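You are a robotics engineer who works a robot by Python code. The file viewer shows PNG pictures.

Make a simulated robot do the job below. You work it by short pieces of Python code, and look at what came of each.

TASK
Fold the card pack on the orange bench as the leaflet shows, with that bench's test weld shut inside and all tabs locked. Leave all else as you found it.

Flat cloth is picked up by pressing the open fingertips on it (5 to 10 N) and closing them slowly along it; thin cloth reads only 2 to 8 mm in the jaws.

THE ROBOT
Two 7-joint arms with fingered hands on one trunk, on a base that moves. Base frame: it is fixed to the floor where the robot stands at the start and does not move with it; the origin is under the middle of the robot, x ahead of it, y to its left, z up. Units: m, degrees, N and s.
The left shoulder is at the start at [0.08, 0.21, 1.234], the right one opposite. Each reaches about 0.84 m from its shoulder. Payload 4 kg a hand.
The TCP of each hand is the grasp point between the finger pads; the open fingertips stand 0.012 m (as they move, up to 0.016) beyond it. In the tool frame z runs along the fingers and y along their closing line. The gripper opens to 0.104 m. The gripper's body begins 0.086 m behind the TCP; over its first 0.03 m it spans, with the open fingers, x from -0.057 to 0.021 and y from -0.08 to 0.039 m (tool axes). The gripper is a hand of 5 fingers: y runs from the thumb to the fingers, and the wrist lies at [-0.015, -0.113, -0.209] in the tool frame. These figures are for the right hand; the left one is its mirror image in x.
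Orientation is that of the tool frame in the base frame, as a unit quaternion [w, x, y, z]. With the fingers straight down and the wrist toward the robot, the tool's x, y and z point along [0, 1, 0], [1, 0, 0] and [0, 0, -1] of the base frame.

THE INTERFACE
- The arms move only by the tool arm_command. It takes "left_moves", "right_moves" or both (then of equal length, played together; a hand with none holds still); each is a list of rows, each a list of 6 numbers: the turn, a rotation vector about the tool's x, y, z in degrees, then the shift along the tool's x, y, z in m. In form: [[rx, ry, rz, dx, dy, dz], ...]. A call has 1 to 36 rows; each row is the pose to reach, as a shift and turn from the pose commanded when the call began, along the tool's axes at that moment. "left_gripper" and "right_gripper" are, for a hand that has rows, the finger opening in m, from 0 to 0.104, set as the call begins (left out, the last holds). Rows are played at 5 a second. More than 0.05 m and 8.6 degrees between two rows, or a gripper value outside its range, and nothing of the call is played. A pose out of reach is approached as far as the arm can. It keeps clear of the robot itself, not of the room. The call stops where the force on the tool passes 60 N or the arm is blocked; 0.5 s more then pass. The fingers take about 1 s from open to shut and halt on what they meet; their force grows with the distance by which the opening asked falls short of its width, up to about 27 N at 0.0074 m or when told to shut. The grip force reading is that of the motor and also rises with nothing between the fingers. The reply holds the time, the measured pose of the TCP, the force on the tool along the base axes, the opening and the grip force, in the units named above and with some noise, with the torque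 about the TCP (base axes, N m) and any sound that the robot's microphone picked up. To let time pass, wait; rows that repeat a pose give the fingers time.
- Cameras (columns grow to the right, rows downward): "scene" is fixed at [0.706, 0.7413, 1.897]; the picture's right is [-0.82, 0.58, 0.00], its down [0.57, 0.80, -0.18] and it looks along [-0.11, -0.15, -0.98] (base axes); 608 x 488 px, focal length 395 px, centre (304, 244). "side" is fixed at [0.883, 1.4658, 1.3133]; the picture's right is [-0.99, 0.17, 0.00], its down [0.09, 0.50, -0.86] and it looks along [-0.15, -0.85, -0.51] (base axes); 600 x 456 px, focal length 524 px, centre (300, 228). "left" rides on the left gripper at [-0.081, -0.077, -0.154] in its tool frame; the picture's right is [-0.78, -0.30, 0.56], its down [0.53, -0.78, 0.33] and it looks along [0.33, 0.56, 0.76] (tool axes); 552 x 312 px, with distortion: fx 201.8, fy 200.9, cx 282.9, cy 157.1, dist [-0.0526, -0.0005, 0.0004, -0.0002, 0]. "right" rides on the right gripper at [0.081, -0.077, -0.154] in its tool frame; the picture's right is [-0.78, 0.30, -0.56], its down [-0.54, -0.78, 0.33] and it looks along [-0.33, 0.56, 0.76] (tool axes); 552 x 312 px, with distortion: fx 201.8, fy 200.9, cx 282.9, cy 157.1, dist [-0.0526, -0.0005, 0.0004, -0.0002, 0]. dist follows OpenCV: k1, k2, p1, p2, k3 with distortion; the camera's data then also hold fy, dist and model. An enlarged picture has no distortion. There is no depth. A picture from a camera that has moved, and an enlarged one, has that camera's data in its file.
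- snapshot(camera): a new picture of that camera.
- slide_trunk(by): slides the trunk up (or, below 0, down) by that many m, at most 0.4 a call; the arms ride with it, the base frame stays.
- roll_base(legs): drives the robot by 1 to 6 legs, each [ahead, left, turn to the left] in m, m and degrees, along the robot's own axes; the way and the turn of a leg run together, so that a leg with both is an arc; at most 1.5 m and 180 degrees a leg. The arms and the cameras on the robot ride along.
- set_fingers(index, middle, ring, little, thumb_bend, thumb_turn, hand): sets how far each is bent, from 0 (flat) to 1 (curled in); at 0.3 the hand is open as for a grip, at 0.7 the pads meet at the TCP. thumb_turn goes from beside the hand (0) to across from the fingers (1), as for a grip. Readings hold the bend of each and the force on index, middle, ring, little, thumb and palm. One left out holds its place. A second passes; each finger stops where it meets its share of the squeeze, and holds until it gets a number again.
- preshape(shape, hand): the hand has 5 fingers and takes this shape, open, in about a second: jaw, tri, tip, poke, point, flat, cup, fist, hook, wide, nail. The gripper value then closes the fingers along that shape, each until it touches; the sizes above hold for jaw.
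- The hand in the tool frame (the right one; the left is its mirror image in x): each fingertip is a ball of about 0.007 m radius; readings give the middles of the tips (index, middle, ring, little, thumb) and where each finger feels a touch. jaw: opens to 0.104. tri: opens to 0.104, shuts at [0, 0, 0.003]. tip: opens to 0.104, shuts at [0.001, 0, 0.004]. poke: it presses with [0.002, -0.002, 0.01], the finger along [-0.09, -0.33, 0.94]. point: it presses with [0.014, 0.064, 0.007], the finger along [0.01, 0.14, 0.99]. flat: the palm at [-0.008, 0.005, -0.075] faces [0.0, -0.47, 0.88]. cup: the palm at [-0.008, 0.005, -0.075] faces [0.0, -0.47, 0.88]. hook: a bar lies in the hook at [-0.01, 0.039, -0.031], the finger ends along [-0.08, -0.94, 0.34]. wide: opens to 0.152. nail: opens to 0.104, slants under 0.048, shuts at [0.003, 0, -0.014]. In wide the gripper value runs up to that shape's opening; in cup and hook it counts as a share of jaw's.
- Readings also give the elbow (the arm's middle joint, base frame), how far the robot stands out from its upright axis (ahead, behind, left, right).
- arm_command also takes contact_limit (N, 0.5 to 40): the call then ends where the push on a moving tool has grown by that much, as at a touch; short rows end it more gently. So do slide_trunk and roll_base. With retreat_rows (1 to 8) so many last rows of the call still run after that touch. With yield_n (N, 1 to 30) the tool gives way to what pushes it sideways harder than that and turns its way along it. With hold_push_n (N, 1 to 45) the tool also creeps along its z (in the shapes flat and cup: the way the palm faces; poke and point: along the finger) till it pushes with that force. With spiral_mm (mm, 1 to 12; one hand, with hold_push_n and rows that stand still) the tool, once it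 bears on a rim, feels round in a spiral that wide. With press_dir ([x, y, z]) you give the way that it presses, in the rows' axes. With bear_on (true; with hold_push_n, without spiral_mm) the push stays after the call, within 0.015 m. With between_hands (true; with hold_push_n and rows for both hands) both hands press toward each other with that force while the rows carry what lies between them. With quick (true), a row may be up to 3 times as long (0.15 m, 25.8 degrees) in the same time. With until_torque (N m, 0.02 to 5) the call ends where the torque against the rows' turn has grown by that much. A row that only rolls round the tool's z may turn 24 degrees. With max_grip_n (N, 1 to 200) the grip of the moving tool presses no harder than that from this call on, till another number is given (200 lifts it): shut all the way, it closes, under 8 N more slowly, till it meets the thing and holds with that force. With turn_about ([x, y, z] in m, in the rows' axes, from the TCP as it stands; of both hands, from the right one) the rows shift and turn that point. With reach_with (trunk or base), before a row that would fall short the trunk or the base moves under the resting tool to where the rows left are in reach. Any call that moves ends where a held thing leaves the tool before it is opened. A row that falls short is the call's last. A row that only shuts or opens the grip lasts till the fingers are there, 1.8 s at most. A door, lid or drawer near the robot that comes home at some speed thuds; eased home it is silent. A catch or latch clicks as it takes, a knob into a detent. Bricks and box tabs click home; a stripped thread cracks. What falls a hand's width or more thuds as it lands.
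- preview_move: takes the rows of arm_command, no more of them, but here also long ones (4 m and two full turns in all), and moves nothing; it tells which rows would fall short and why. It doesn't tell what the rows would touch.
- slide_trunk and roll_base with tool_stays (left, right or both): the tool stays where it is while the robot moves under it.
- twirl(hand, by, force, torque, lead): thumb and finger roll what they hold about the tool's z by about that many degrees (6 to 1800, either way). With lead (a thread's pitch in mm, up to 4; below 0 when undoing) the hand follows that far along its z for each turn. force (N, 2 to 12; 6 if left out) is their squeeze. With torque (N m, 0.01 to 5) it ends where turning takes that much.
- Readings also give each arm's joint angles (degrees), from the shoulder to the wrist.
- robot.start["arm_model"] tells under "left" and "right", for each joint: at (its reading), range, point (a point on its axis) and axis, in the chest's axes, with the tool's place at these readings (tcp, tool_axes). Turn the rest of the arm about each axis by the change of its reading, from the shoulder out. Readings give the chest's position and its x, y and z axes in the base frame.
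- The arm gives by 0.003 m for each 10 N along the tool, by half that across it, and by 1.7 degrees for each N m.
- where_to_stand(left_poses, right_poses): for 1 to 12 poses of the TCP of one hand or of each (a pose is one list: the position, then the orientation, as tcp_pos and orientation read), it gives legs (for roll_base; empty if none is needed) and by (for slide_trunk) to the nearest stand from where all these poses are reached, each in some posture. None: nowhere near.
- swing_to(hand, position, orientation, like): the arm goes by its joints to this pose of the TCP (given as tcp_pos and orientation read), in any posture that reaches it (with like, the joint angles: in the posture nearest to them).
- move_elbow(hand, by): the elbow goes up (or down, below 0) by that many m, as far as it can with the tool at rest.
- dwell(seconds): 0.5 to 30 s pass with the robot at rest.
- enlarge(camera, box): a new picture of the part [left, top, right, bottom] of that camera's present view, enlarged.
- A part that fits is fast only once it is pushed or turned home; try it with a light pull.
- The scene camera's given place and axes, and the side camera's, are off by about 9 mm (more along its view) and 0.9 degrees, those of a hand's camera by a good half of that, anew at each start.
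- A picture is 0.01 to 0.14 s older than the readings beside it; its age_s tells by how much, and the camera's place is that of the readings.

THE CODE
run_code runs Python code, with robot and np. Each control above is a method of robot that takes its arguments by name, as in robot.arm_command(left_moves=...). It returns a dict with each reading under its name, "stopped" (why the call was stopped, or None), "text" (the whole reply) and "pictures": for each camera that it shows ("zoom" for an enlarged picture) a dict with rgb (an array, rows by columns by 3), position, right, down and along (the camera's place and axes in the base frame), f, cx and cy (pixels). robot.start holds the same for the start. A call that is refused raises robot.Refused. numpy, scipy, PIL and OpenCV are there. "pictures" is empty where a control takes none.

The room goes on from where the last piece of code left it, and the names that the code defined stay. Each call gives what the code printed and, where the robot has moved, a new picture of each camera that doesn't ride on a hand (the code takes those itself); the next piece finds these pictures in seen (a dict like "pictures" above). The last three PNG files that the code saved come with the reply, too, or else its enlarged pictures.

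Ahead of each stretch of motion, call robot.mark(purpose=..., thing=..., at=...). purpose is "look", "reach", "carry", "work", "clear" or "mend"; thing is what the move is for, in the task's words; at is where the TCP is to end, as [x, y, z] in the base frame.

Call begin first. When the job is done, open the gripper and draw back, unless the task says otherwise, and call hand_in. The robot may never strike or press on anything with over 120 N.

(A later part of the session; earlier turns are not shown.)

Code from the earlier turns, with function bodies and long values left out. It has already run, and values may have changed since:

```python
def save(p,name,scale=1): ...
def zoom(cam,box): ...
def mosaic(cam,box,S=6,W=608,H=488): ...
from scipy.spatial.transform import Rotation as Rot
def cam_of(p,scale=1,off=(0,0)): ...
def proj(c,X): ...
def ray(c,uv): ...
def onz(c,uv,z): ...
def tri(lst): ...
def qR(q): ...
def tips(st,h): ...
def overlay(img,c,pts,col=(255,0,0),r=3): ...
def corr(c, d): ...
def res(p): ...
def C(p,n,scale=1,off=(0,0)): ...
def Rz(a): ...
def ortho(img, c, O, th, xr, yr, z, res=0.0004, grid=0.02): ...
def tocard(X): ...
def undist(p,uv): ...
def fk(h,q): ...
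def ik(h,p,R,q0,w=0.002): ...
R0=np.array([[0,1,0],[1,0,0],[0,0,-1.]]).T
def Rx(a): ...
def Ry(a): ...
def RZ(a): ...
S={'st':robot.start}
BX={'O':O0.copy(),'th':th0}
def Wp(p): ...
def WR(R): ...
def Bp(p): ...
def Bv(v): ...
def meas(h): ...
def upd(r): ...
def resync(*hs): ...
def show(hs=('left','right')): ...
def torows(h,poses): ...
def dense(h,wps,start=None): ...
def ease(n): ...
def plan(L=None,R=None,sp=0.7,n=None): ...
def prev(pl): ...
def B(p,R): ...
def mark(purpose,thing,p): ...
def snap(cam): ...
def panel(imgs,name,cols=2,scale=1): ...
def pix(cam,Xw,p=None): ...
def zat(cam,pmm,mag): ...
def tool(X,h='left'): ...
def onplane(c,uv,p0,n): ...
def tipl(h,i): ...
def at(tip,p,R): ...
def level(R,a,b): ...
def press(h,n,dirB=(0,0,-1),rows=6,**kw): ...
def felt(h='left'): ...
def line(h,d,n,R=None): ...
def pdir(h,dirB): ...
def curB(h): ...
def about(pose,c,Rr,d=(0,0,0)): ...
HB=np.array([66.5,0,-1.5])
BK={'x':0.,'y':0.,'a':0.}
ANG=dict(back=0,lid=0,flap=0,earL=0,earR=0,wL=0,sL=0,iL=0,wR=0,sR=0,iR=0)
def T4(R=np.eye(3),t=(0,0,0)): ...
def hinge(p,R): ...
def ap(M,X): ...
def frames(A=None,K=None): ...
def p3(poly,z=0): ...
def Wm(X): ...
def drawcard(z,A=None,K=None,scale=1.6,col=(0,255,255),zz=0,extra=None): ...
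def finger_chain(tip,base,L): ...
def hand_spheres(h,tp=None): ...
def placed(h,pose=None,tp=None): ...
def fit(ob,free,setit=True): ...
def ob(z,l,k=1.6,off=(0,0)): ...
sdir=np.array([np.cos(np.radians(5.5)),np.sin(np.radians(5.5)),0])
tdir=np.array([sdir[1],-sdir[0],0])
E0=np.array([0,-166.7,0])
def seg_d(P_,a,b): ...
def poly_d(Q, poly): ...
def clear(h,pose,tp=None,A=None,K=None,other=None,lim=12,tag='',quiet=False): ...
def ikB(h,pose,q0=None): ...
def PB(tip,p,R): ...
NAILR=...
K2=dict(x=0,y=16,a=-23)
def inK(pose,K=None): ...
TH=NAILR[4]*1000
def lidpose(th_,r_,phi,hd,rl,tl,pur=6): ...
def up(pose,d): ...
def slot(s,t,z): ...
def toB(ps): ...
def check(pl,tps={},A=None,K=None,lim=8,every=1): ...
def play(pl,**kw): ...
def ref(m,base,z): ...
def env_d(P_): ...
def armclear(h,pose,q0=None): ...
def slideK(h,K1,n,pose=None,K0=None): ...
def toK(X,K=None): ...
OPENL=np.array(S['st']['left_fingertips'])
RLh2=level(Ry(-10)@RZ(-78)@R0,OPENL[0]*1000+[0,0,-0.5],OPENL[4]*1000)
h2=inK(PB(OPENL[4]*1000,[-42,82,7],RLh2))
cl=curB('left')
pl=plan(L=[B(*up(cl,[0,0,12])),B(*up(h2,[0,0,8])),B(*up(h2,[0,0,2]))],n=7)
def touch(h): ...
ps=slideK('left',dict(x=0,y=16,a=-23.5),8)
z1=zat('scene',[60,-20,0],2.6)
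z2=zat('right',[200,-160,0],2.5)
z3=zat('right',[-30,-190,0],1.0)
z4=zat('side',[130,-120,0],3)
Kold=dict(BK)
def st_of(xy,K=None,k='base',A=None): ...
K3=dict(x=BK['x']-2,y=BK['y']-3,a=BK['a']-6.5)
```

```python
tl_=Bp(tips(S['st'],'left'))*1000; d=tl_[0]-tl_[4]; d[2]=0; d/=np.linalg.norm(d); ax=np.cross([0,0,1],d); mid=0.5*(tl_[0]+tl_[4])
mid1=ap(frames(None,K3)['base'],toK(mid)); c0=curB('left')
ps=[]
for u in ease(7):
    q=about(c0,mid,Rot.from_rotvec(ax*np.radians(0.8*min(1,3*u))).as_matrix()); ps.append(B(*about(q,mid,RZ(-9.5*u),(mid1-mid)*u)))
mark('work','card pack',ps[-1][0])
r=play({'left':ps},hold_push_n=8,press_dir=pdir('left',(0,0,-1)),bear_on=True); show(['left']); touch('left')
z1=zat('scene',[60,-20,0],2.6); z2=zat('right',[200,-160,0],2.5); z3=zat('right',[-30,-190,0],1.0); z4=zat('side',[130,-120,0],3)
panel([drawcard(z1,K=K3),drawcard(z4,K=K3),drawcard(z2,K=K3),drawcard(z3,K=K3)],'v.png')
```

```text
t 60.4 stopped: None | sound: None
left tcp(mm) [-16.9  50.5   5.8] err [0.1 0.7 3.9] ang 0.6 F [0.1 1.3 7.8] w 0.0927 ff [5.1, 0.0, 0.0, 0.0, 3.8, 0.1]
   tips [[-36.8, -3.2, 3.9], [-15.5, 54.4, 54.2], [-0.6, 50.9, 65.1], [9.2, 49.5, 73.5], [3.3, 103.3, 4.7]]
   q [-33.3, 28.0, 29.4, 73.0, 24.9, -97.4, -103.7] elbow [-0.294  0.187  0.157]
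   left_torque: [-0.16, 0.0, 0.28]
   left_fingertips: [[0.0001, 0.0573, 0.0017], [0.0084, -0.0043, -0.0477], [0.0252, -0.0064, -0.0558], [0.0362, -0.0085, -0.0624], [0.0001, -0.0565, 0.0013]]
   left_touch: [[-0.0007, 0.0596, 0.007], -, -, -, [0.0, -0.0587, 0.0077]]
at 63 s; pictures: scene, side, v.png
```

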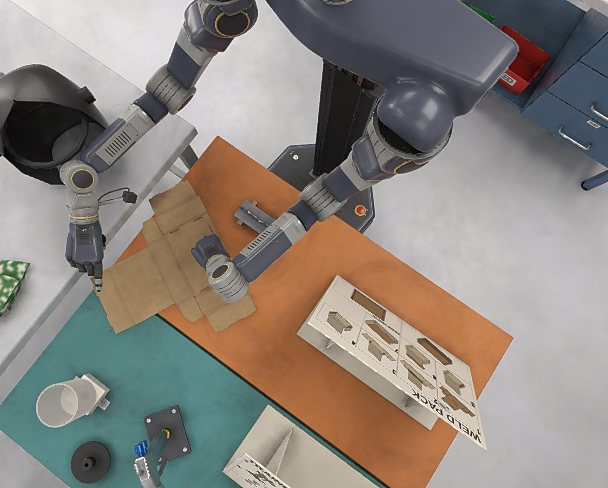

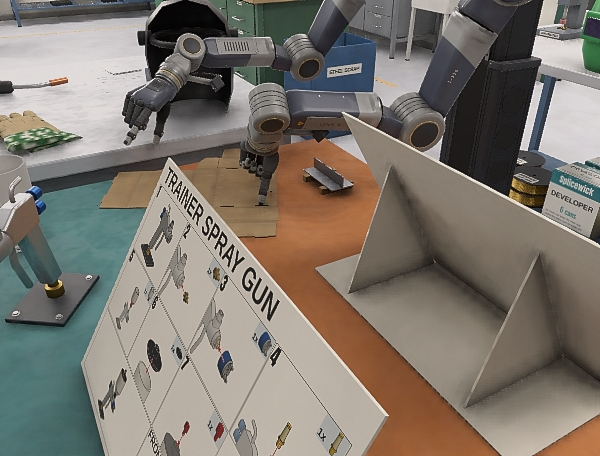

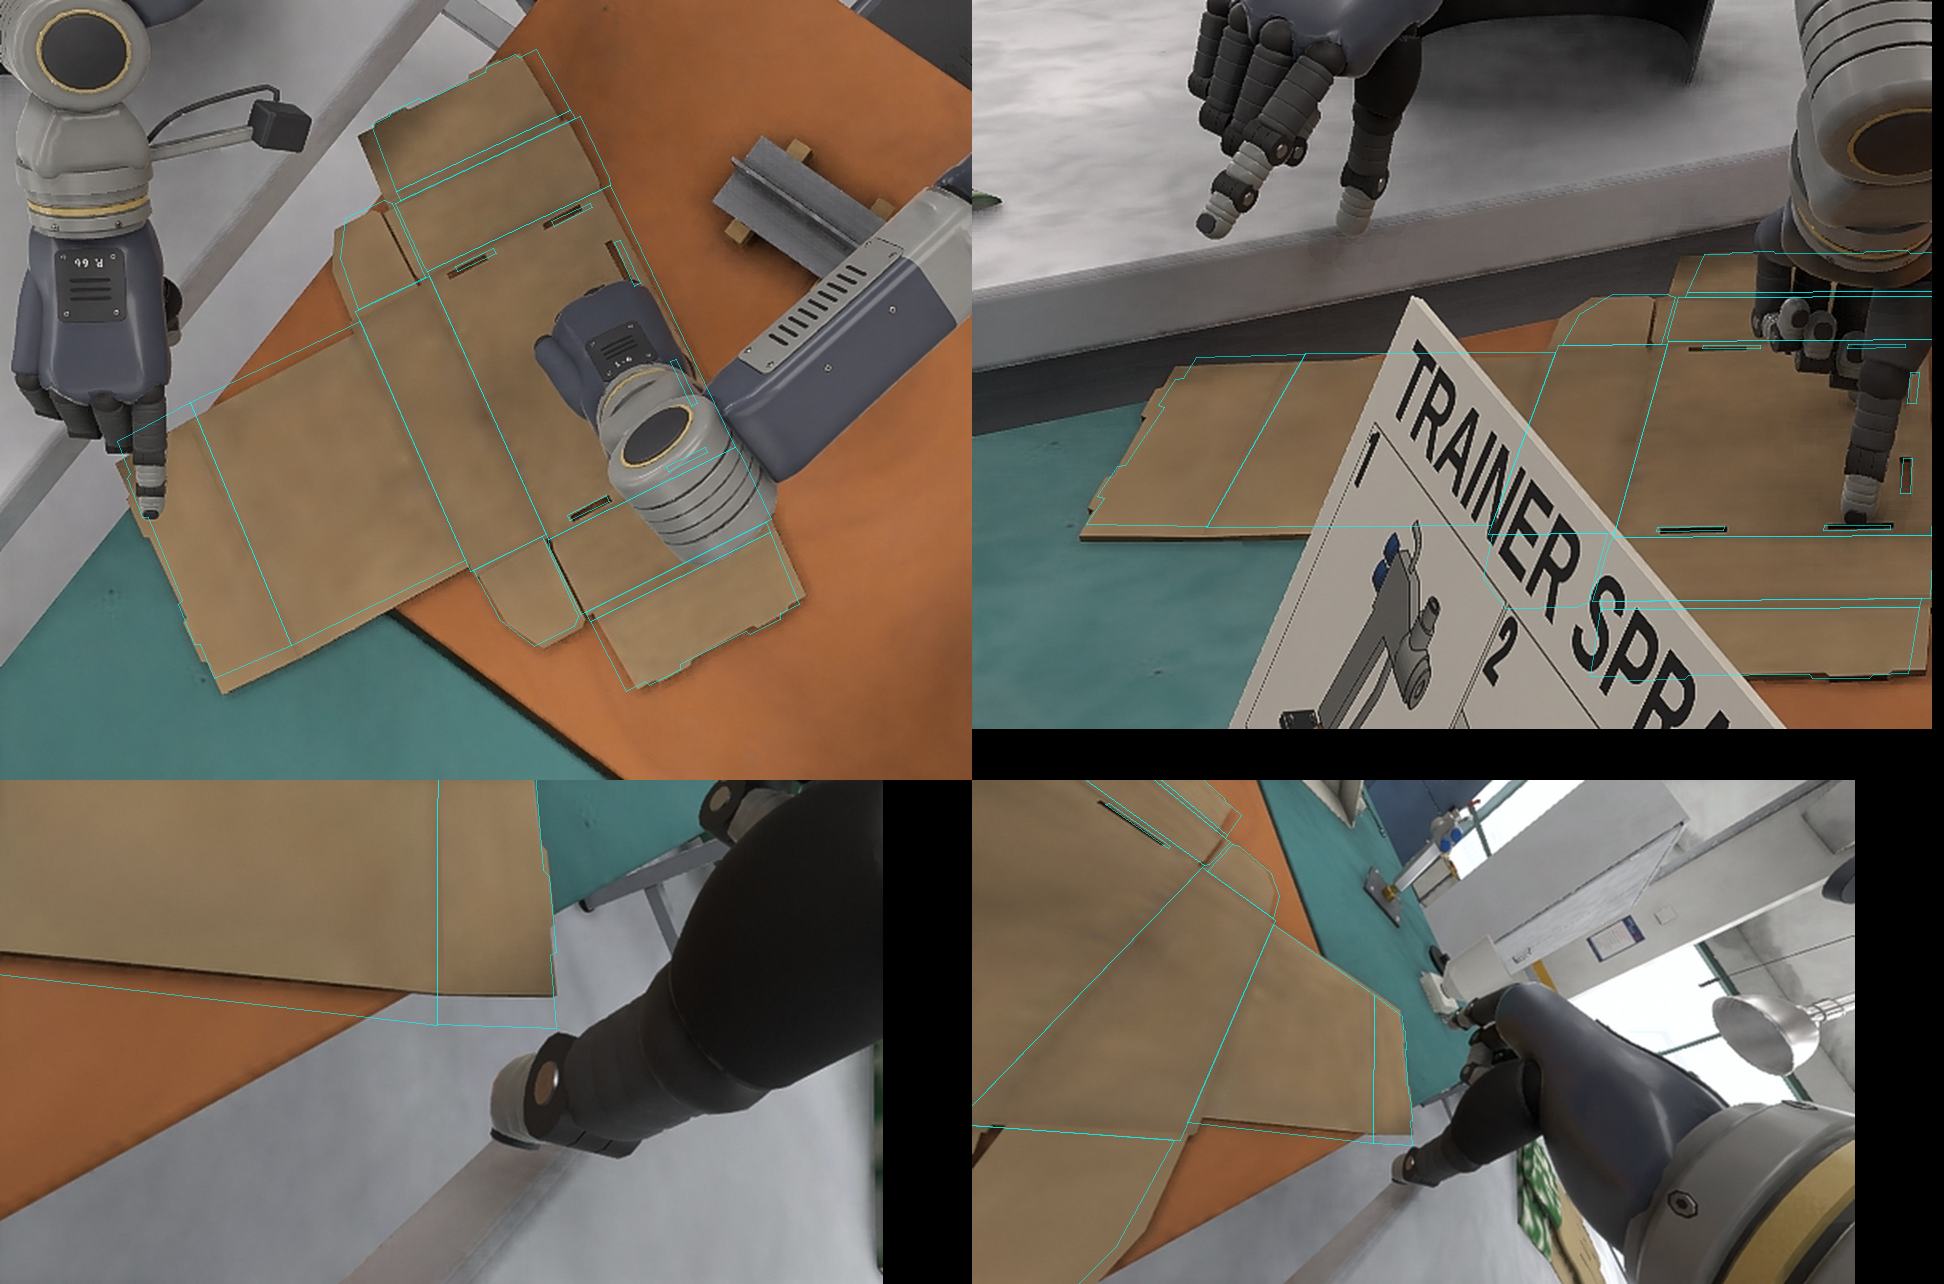

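```python
fit(ob(z1,[((222,694),'flap',(291,84.2)),((636,689),'iL',(60.6,209)),((806,597),'iL',(-60.6,209)),((358,135),'iR',(60.6,-209)),((523,53),'iR',(-60.6,-209))])+ob(z2,[((556,995-780),'flap',(291,-84.2))]),['x','y','a'])
print(st_of((291,-84.2)),st_of((60.6,-209)), toK(Bp(tips(S['st'],'left'))[[0,4]]*1000))
def stz(z,uv,zz,k=1.6,off=(0,780)):
    X=Bp(onz(z['cam'],((uv[0]-off[0])/k,(uv[1]-off[1])/k),BX['O'][2]+zz/1000))*1000; return np.round([(X-E0)@sdir,(X-E0)@tdir],1)
print('bench edge',stz(z2,(0,1221),-5),stz(z2,(410,994),-5),'corner',stz(z2,(556,995),0))
print('slab bottom',stz(z2,(343,1283),8),stz(z2,(495,1140),8),'slab top',stz(z2,(455,1283),46),stz(z2,(590,1160),46))
RT2=RZ(42)@Rx(-17)@Ry(-22)@R0
for s_ in(186,200,222):
    ps=PB(TH,slot(s_,11,-13),RT2); clear('right',ps,NAILR,tag=str(s_)); print(toK(slot(s_,11,-13)),armclear('right',ps))
```

```text
{'x': np.float64(5.9), 'y': np.float64(11.8), 'a': np.float64(-20.5)} res [ 0.9 -0.9  1.   0.5  0.5 -0.1  1.7 -0.4  0.1 -0.3  3.6 -0. ]
[247.6  26.1] [-14.2  37.3] [[-34.7181 -29.0199   3.8559]
 [-34.4272  84.777    4.7382]]
bench edge [95.6  1.8] [191.1   1.8] corner [244.7  24.9]
slab bottom [138.5  43.5] [189.1  43.6] slab top [131.4  42.5] [175.1  47.2]
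186 {'flap:f0tip': 2.0, 'bench:thtip': 3.7, 'bench:f0tip': 5.5, 'lid:f0tip': 6.1, 'lid:thtip': 7.3, 'slab:flange': 10.7, 'flap:thtip': 10.9, 'flap:f1': 11.3, 'lid:f1': 11.5, 'bench:thumb': 12.0}
[228.9972 -97.673  -13.    ] (array([ 25.,  38., -35.,  43.,  78., -35., -88.]), np.float64(0.0), array([-241., -242.,  185.]), array([  56., -238.,  136.]), {})
200 {'flap:f0tip': 2.0, 'bench:thtip': 3.7, 'lid:thtip': 4.0, 'flap:thtip': 4.0, 'bench:f0tip': 5.5, 'slab:flange': 10.7, 'flap:f1': 11.3, 'bench:thumb': 12.0}
[241.5813 -91.5378 -13.    ] (array([ 22.,  41., -33.,  38.,  80., -34., -91.]), np.float64(0.0), array([-225., -237.,  194.]), array([  70., -237.,  136.]), {})
222 {'flap:f0tip': 2.0, 'flap:thtip': 3.0, 'bench:thtip': 3.7, 'flap:thumb': 5.0, 'lid:thumb': 5.4, 'bench:f0tip': 5.5, 'slab:flange': 10.7, 'flap:f1': 11.3, 'bench:thumb': 12.0}
[261.3563 -81.8968 -13.    ] (array([ 16.,  46., -28.,  28.,  84., -34., -98.]), np.float64(0.0), array([-199., -226.,  211.]), array([  92., -235.,  136.]), {})
at 63 s; pictures: none, as the robot has not moved
```

```python
RT2=RZ(42)@Rx(-17)@Ry(-24)@R0
pl=plan(R=[B(*PB(TH,slot(176,2,62),RT2)),B(*PB(TH,slot(186,12.5,12),RT2))],sp=0.25)
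check(pl,{'right':NAILR},lim=10); print([armclear('right',toB(p))[-1] for p in pl['right'][::2]])
mark('reach','card pack lid',B(*PB(TH,slot(226,12.5,-12),RT2))[0])
r=play(pl,right_gripper=0.045); show(['right']); print(S['st']['right_fingertips'])
X=Bp(tips(S['st'],'right'))[4]*1000; print((X-E0)@sdir,(X-E0)@tdir,X[2])
z2=zat('right',[200,-160,0],2.5); z4=zat('side',[200,-150,20],5)
ex=placed('right')[0]
panel([drawcard(z2),drawcard(z4,extra=ex)],'v.png')
```

```text
rows 9 [('r band:wrist', (-11.6, 0)), ('r slab:thumb', (7.3, 8)), ('r lid:thtip', (9.5, 8))]
[{'band': -9}, {'band': 4}, {'band': 17}, {'band': 32}, {}]
t 65.9 stopped: None | sound: None
right tcp(mm) [ 211.9 -139.6   12.6] err [-0.6 -0.7 -0.1] ang 0.1 F [-0.5 -0.1  0.2] w 0.0451 ff [0.1, 0.0, 0.1, 0.0, 0.1, 0.0]
   tips [[222.4, -119.4, 35.8], [193.5, -152.5, 54.6], [197.6, -166.3, 65.1], [200.4, -175.0, 74.6], [185.7, -161.2, 13.5]]
   q [28.3, 37.4, -37.1, 49.9, 76.0, -37.1, -84.2] elbow [-0.251 -0.248  0.183]
[[0.0009, 0.0295, -0.0137], [-0.0096, -0.0036, -0.0465], [-0.0251, -0.0067, -0.0548], [-0.0358, -0.0074, -0.0624], [0.0011, -0.0304, -0.015]]
185.41058826342817 12.365794561220085 13.483320189140668
at 67 s; pictures: scene, side, v.png
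```

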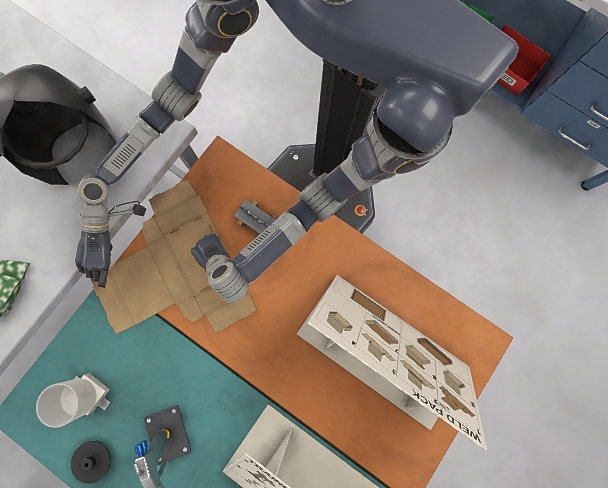

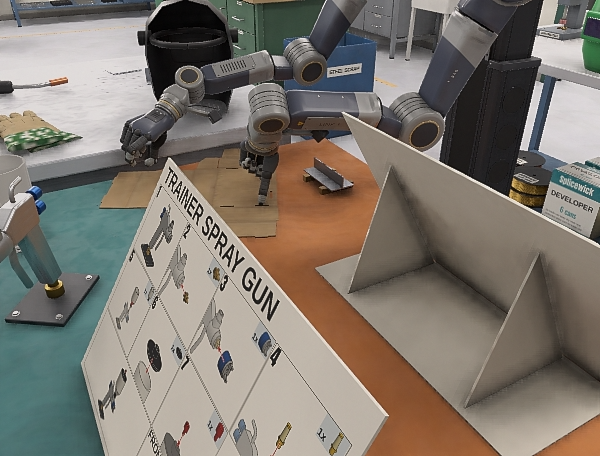

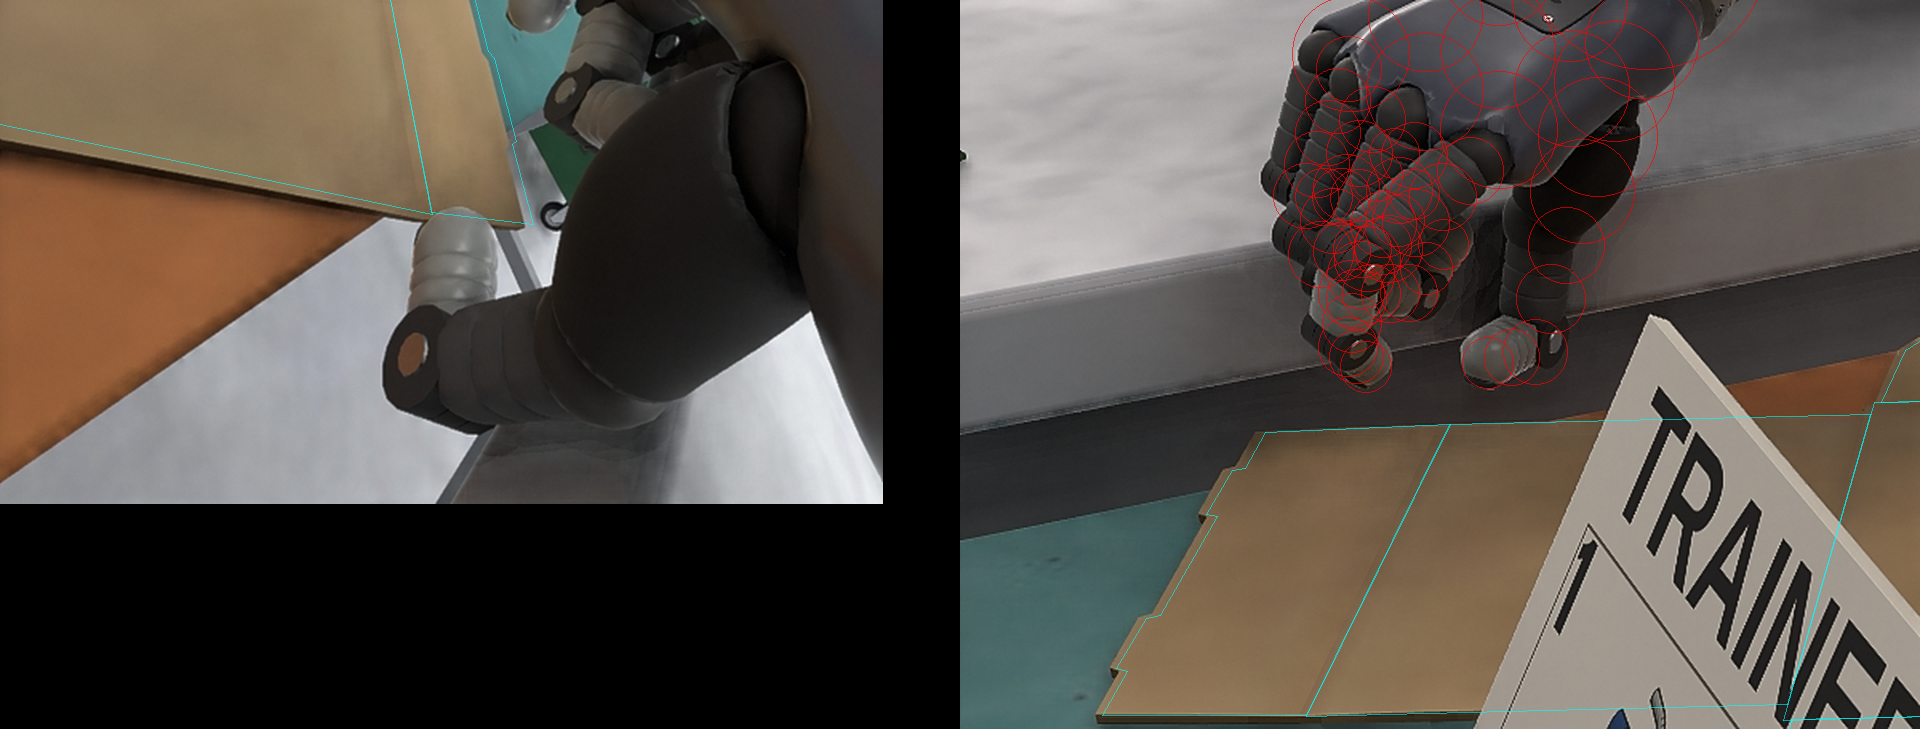

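```python
TH=tipl('right',4); NAILR=np.array(S['st']['right_fingertips'])
pl=plan(R=[B(*PB(TH,slot(186,12.5,-7),RT2)),B(*PB(TH,slot(196,12.5,-12),RT2)),B(*PB(TH,slot(226,12.5,-12),RT2))],n=10)
r=play(pl,contact_limit=4); show(['right']); touch('right')
X=Bp(tips(S['st'],'right'))[4]*1000; print((X-E0)@sdir,(X-E0)@tdir,X[2],toK(X))
z2=zat('right',[230,-160,0],3); z4=zat('side',[220,-150,10],5)
panel([drawcard(z2),drawcard(z4)],'v.png')
```

```text
t 72.4 stopped: None | sound: None
right tcp(mm) [ 250.3 -136.5  -11.7] err [-2.  -0.6  1.2] ang 0.3 F [-0.1  1.   0.5] w 0.0451 ff [0.0, 0.0, 0.1, 0.0, 0.1, 0.2]
   tips [[260.9, -116.2, 11.4], [232.2, -149.3, 30.4], [236.3, -163.2, 40.9], [239.2, -171.8, 50.4], [224.0, -158.5, -11.2]]
   q [17.4, 46.6, -28.7, 27.1, 90.2, -35.0, -102.8] elbow [-0.203 -0.23   0.212]
   right_torque: [0.05, -0.04, 0.0]
   right_fingertips: [[0.0009, 0.0295, -0.0137], [-0.0096, -0.0036, -0.0465], [-0.0251, -0.0067, -0.0548], [-0.0358, -0.0074, -0.0624], [0.0011, -0.031, -0.0147]]
223.78253078868022 13.32134032939562 -11.186662065570285 [263.9759 -83.2022 -11.1867]
at 74 s; pictures: scene, side, v.png
```

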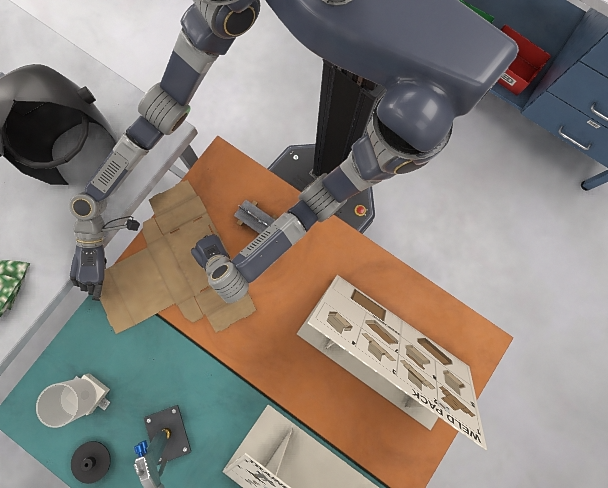

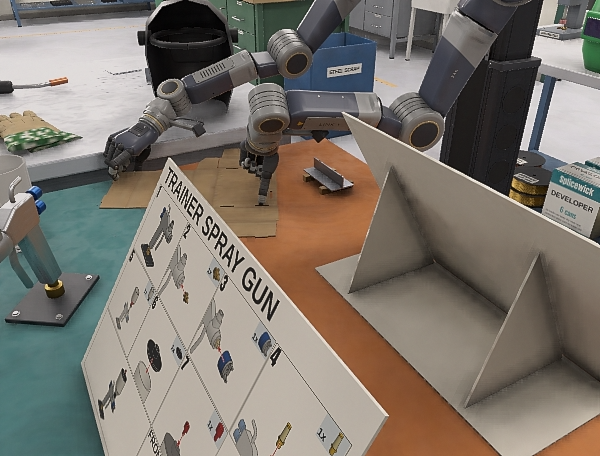

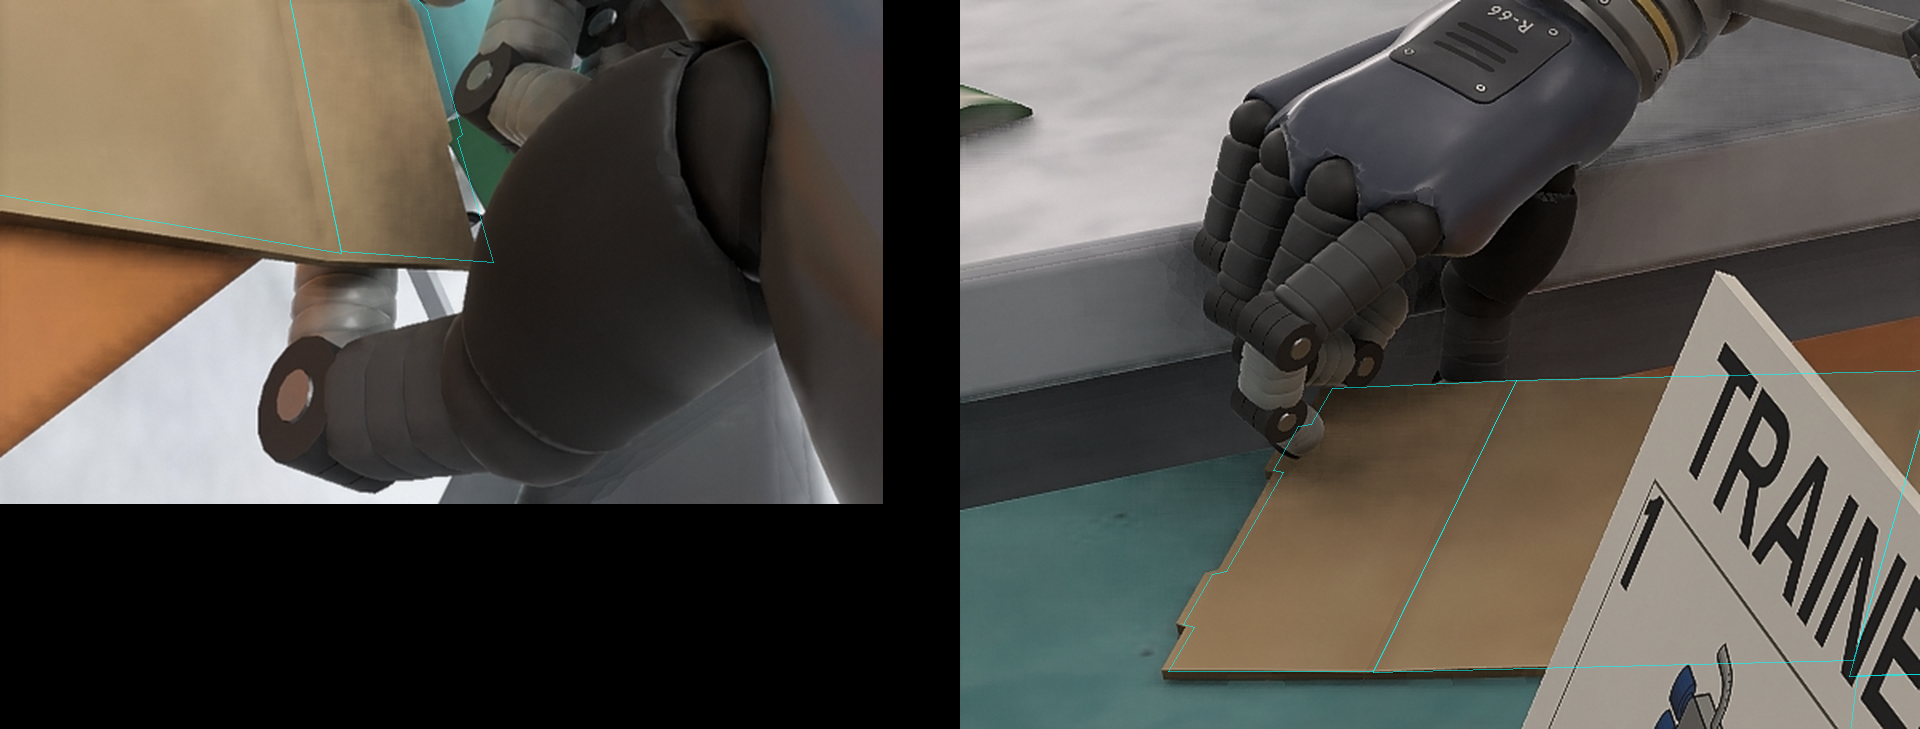

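```python
def lidpose(th_,r_,phi,hd,rl,tl,pur=6):
    c=HB+Ry(-th_)@np.array([r_,-87.3+pur,-8.2]); return inK(PB(TH,c,Ry(-phi)@RZ(hd)@Rx(-rl)@Ry(-tl)@R0))
LS=placed('left')[0]
keysA=[(2,200,0,62.5,17,24,7.5),(6,190,2,63,17,25,8.5),(14,160,7,66,16,27,8.5),(25,135,16,70,14,28,8.5),(45,120,33,80,8,28,8.5),(70,120,52,90,0,30,8.5),(90,120,70,95,0,32,8.5),(105,120,83,98,0,32,8.5),(115,120,90,100,0,34,8.5)]
q0=None
for a in keysA:
    ps=lidpose(*a); clear('right',ps,NAILR,A={'back':a[0]},other=LS,lim=9,tag=str(a)); o=armclear('right',ps,q0); q0=o[0]; print('    ',o)
for a in(100,110,120): clear('left',None,A={'back':a},lim=10,tag='L %d'%a)
```

```text
(2, 200, 0, 62.5, 17, 24, 7.5) {'flap:thtip': -0.3, 'flap:thumb': 4.0, 'bench:thtip': 4.2, 'flap:f0tip': 4.8, 'lid:thumb': 7.5}
     (array([  17.,   47.,  -29.,   27.,   89.,  -35., -101.]), np.float64(0.0), array([-196., -230.,  214.]), array([  95., -240.,  139.]), {})
(6, 190, 2, 63, 17, 25, 8.5) {'flap:thtip': -0.3, 'lid:thumb': 2.6, 'flap:thumb': 2.8, 'flap:f0tip': 5.1, 'bench:thtip': 7.7, 'lid:thtip': 7.9}
     (array([ 20.,  43., -31.,  36.,  86., -35., -98.]), np.float64(0.0), array([-215., -234.,  200.]), array([  80., -237.,  146.]), {})
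(14, 160, 7, 66, 16, 27, 8.5) {'lid:thtip': -0.3, 'lid:thumb': 3.7, 'flap:f0tip': 6.3, 'lid:f0tip': 7.4, 'flap:thtip': 7.5}
     (array([ 26.,  35., -32.,  51.,  83., -37., -99.]), np.float64(0.0), array([-256., -236.,  174.]), array([  44., -235.,  152.]), {})
(25, 135, 16, 70, 14, 28, 8.5) {'lid:thtip': -0.3, 'lid:thumb': 4.9, 'lid:f0tip': 7.3}
     (array([  30.,   27.,  -32.,   63.,   83.,  -41., -106.]), np.float64(0.0), array([-293., -229.,  156.]), array([   7., -232.,  156.]), {})
(45, 120, 33, 80, 8, 28, 8.5) {'lid:thtip': -0.3, 'lid:thumb': 6.9, 'lid:f0tip': 8.3}
     (array([  35.,   21.,  -33.,   74.,   82.,  -50., -118.]), np.float64(0.0), array([-323., -221.,  145.]), array([ -24., -234.,  172.]), {'band': 33})
(70, 120, 52, 90, 0, 30, 8.5) {'lid:thtip': -0.4, 'lid:f2': 7.7, 'lid:thumb': 8.0}
     (array([  39.,   15.,  -34.,   85.,   77.,  -60., -126.]), np.float64(0.0), array([-351., -208.,  137.]), array([ -57., -229.,  199.]), {'band': 31})
(90, 120, 70, 95, 0, 32, 8.5) {'lid:thtip': -0.5, 'lid:f2': 7.3, 'lid:thumb': 8.3}
     (array([  42.,    3.,  -33.,   95.,   75.,  -63., -148.]), np.float64(0.0), array([-399., -167.,  130.]), array([-108., -213.,  189.]), {})
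(105, 120, 83, 98, 0, 32, 8.5) {'lid:thtip': -0.5, 'other:f0': 4.9, 'lid:f2': 6.3, 'lid:thumb': 8.2, 'lid:f3': 8.8, 'flap:f3': 9.0}
     (array([  43.,   -7.,  -30.,   99.,   74.,  -63., -168.]), np.float64(0.0), array([-439., -129.,  135.]), array([-148., -196.,  171.]), {})
(115, 120, 90, 100, 0, 34, 8.5) {'lid:thtip': -0.5, 'lid:f2': 5.0, 'other:f0': 5.2, 'lid:f3': 6.4, 'flap:f3': 6.5, 'lid:thumb': 8.4}
     (array([ -59.,  -19.,   51.,  101.,   89.,  -42., -172.]), np.float64(1.9), array([-462., -242.,  150.]), array([-167., -189.,  164.]), {})
L 100 {'base:f0tip': -4.3, 'base:thtip': -2.3, 'bench:f0tip': -0.8, 'bench:thtip': 1.2, 'wL:thtip': 9.2}
L 110 {'base:f0tip': -4.3, 'base:thtip': -2.3, 'bench:f0tip': -0.8, 'bench:thtip': 1.2, 'wL:thtip': 9.2}
L 120 {'flap:flange': -15.9, 'lid:palm': -14.9, 'lid:flange': -14.3, 'base:f0tip': -4.3, 'base:thtip': -2.3, 'bench:f0tip': -0.8, 'bench:thtip': 1.2, 'lid:f3': 2.8, 'flap:palm': 4.9, 'flap:wrist': 7.9, 'wL:thtip': 9.2}
at 74 s; pictures: none, as the robot has not moved
```

```python
pl=plan(R=[B(*lidpose(*a)) for a in keysA[:5]],sp=0.35)
mark('work','card pack back wall',pl['right'][-1][0])
r=play(pl); show(); touch('right')
ANG['back']=45
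z1=zat('scene',[60,-20,30],2.6); z2=zat('right',[110,-120,60],1.3); z3=zat('left',[60,-40,40],1.0); z4=zat('side',[100,-30,70],3)
panel([drawcard(z1),drawcard(z4),drawcard(z2),drawcard(z3)],'v.png')
```

```text
t 77.7 stopped: None | sound: None
left tcp(mm) [-17.5  51.4  12.1] err [-0.5  1.5 10.2] ang 0.5 F [-2.9  2.9  9.9] w 0.0922 ff [4.8, 0.1, 0.1, 0.0, 5.7, 0.1]
   tips [[-40.5, -5.2, 10.0], [-16.0, 55.1, 60.5], [-1.1, 51.5, 71.4], [8.6, 49.8, 79.8], [1.1, 103.1, 10.8]]
   q [-33.0, 28.5, 29.0, 73.8, 24.8, -99.1, -103.7] elbow [-0.289  0.186  0.158]
right tcp(mm) [139.2 -88.9  82.1] err [-2.7 -1.2 -0.2] ang 0.5 F [ 2.5 -1.1 -1.7] w 0.0447 ff [0.1, 0.1, 0.1, 0.1, 2.3, 0.0]
   tips [[132.4, -65.0, 103.1], [109.4, -105.0, 115.5], [112.4, -115.9, 129.3], [113.3, -122.5, 140.6], [122.3, -118.4, 77.5]]
   q [37.7, 21.0, -36.3, 74.5, 83.4, -49.4, -117.9] elbow [-0.329 -0.225  0.142]
   right_torque: [0.04, 0.0, 0.12]
   right_fingertips: [[0.0009, 0.0295, -0.0137], [-0.0096, -0.0036, -0.0465], [-0.0251, -0.0067, -0.0548], [-0.0358, -0.0074, -0.0624], [0.0011, -0.0305, -0.0157]]
   right_touch: [-, -, -, -, [0.0011, -0.0273, -0.0197]]
at 81 s; pictures: scene, side, v.png
```

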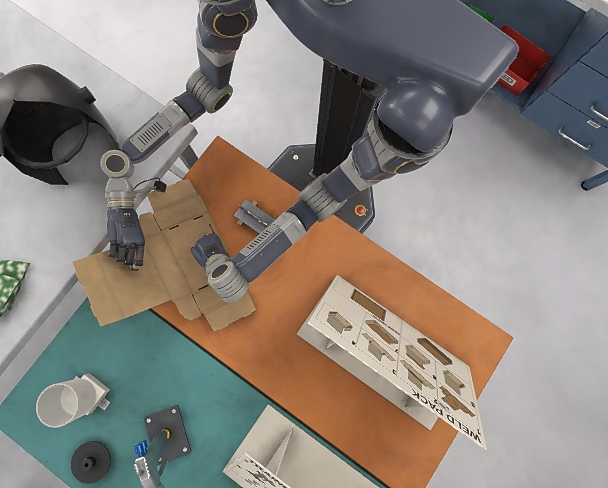

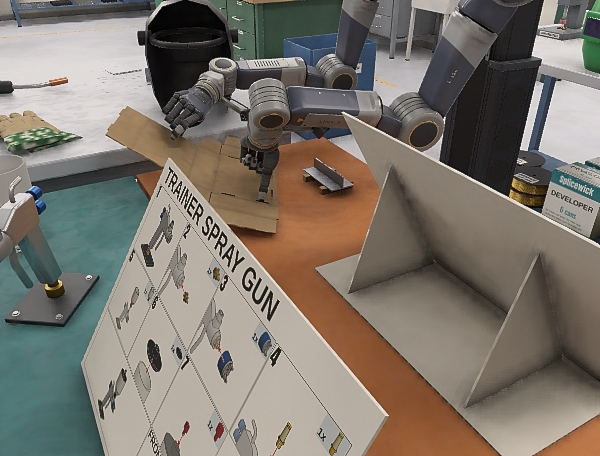

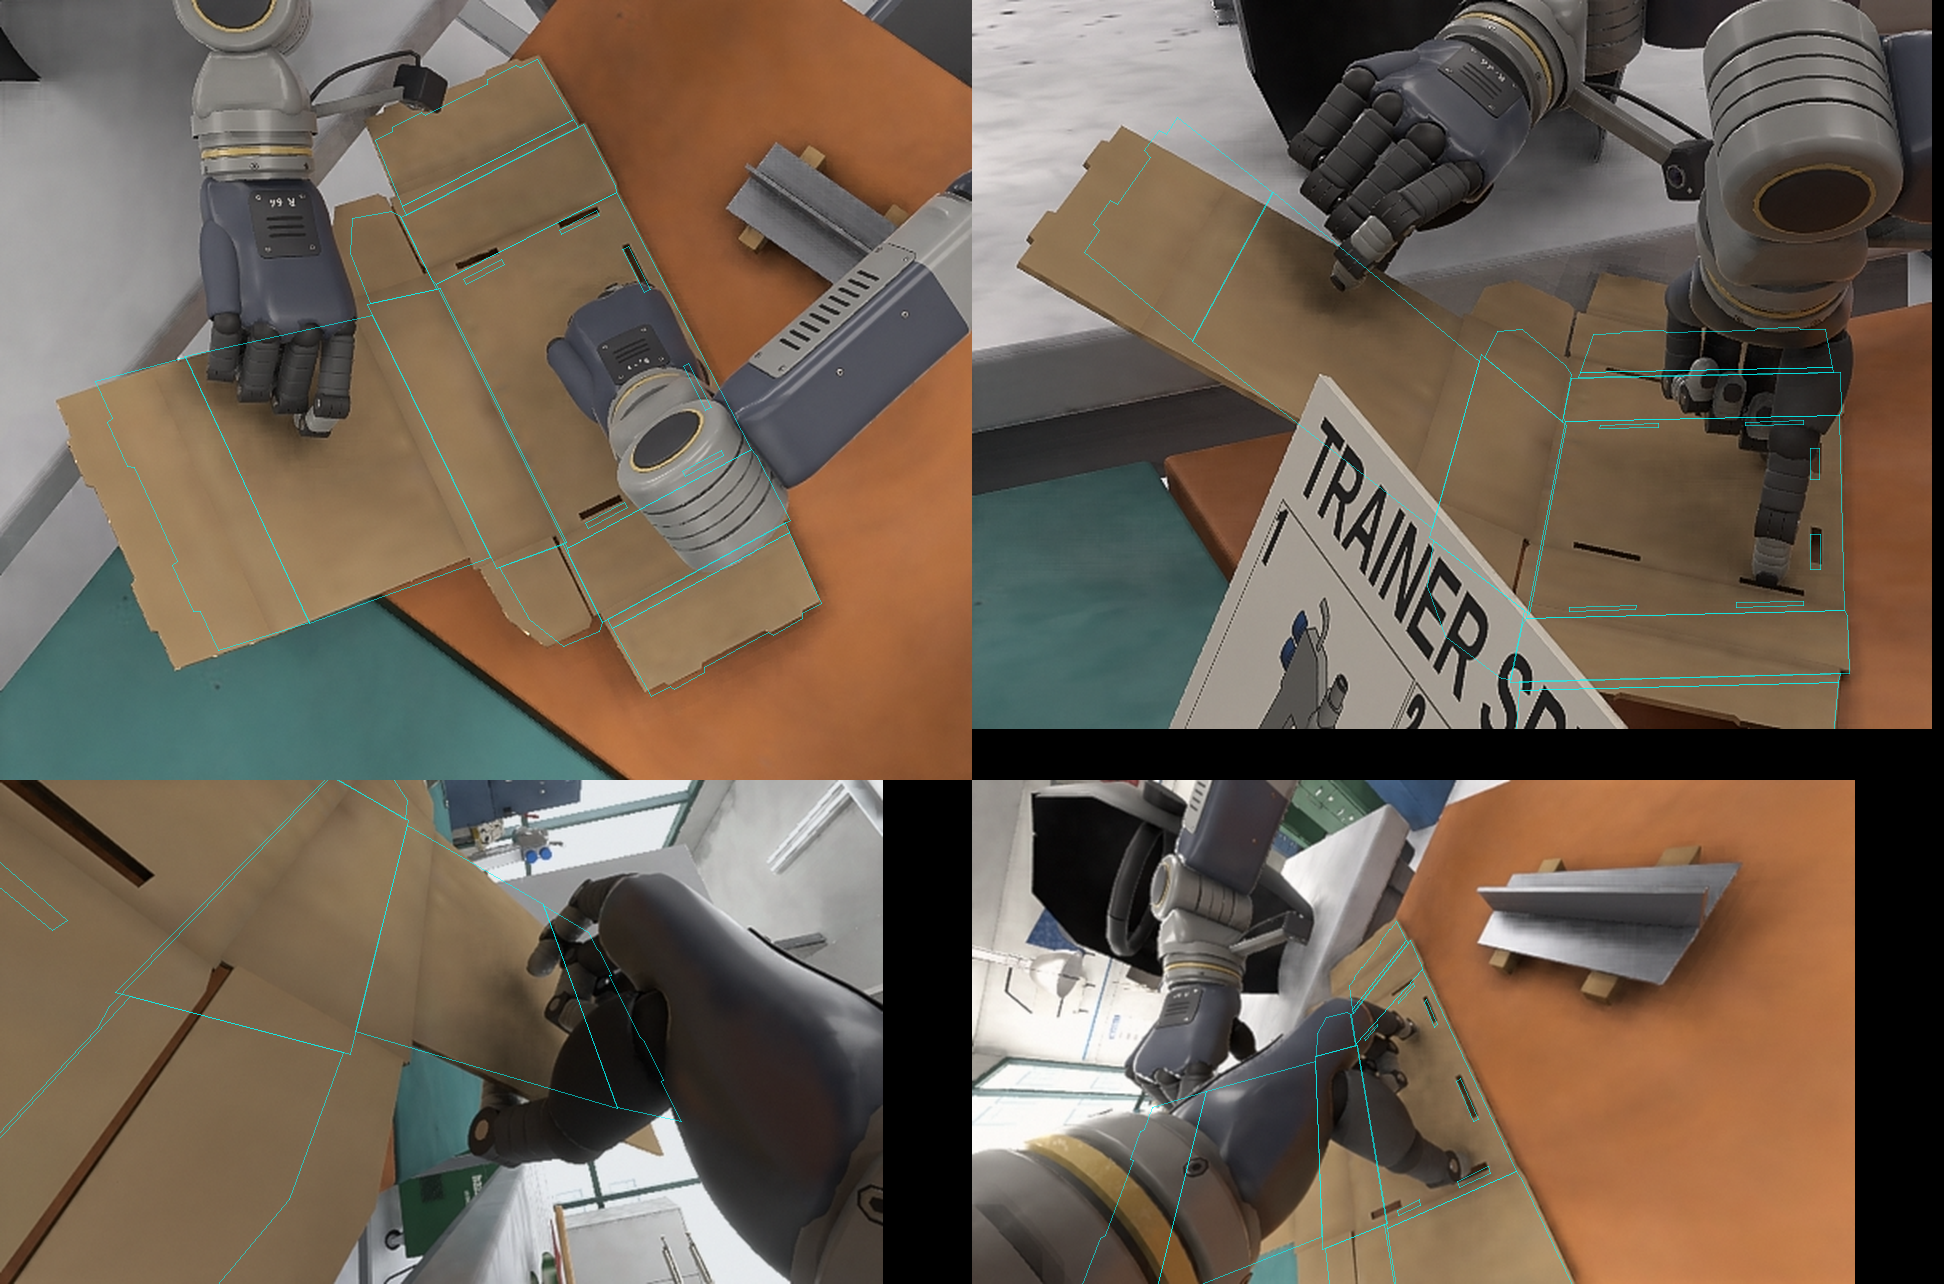

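```python
mark('work','card pack',meas('left')[0]-[0,0,0.006])
r=press('left',22,rows=8,bear_on=True); show(); touch('right'); touch('left')
z1=zat('scene',[60,-20,30],2.6); z2=zat('right',[110,-120,60],1.3); z3=zat('left',[60,-40,40],1.0); z4=zat('side',[100,-30,70],3)
panel([drawcard(z1),drawcard(z4),drawcard(z2),drawcard(z3)],'v.png')
```

```text
t 83.1 stopped: None | sound: None
left tcp(mm) [-16.1  49.2   5.8] err [-1.2 -0.3  8.1] ang 0.6 F [-2.5 -0.5 16.2] w 0.0944 ff [6.9, 0.0, 0.0, 0.0, 9.6, 0.0]
   tips [[-37.7, -6.8, 3.6], [-15.0, 53.1, 54.2], [-0.2, 49.6, 65.2], [9.6, 48.0, 73.7], [4.8, 101.1, 5.5]]
   q [-33.0, 28.1, 28.9, 72.7, 25.0, -97.4, -104.1] elbow [-0.29   0.186  0.157]
right tcp(mm) [139.3 -88.8  82.4] err [-2.6 -1.1  0.1] ang 0.5 F [ 0.3  0.3 -2.8] w 0.0447 ff [0.1, 0.1, 0.1, 0.1, 2.2, 0.0]
   tips [[132.4, -64.9, 103.4], [109.3, -104.8, 115.7], [112.3, -115.8, 129.5], [113.1, -122.4, 140.8], [122.2, -118.2, 77.8]]
   q [37.5, 21.0, -36.2, 74.4, 83.5, -49.1, -118.0] elbow [-0.328 -0.222  0.146]
   right_mean force: [0.82, -0.35, -2.86]
   right_torque: [0.11, -0.01, 0.01]
   right_fingertips: [[0.0009, 0.0295, -0.0137], [-0.0096, -0.0036, -0.0465], [-0.0251, -0.0067, -0.0548], [-0.0358, -0.0074, -0.0624], [0.0011, -0.0305, -0.0157]]
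   right_touch: [-, -, -, -, [0.0015, -0.0285, -0.0205]]
   left_mean force: [-4.06, 1.41, 16.9]
   left_torque: [0.08, 0.0, 0.15]
   left_fingertips: [[-0.0003, 0.06, 0.0018], [0.0084, -0.0043, -0.0477], [0.0252, -0.0064, -0.0558], [0.0362, -0.0085, -0.0624], [0.0007, -0.0559, 0.0007]]
   left_touch: [[-0.0011, 0.0601, 0.0066], -, -, -, [-0.0001, -0.0564, 0.0063]]
at 86 s; pictures: scene, side, v.png
```

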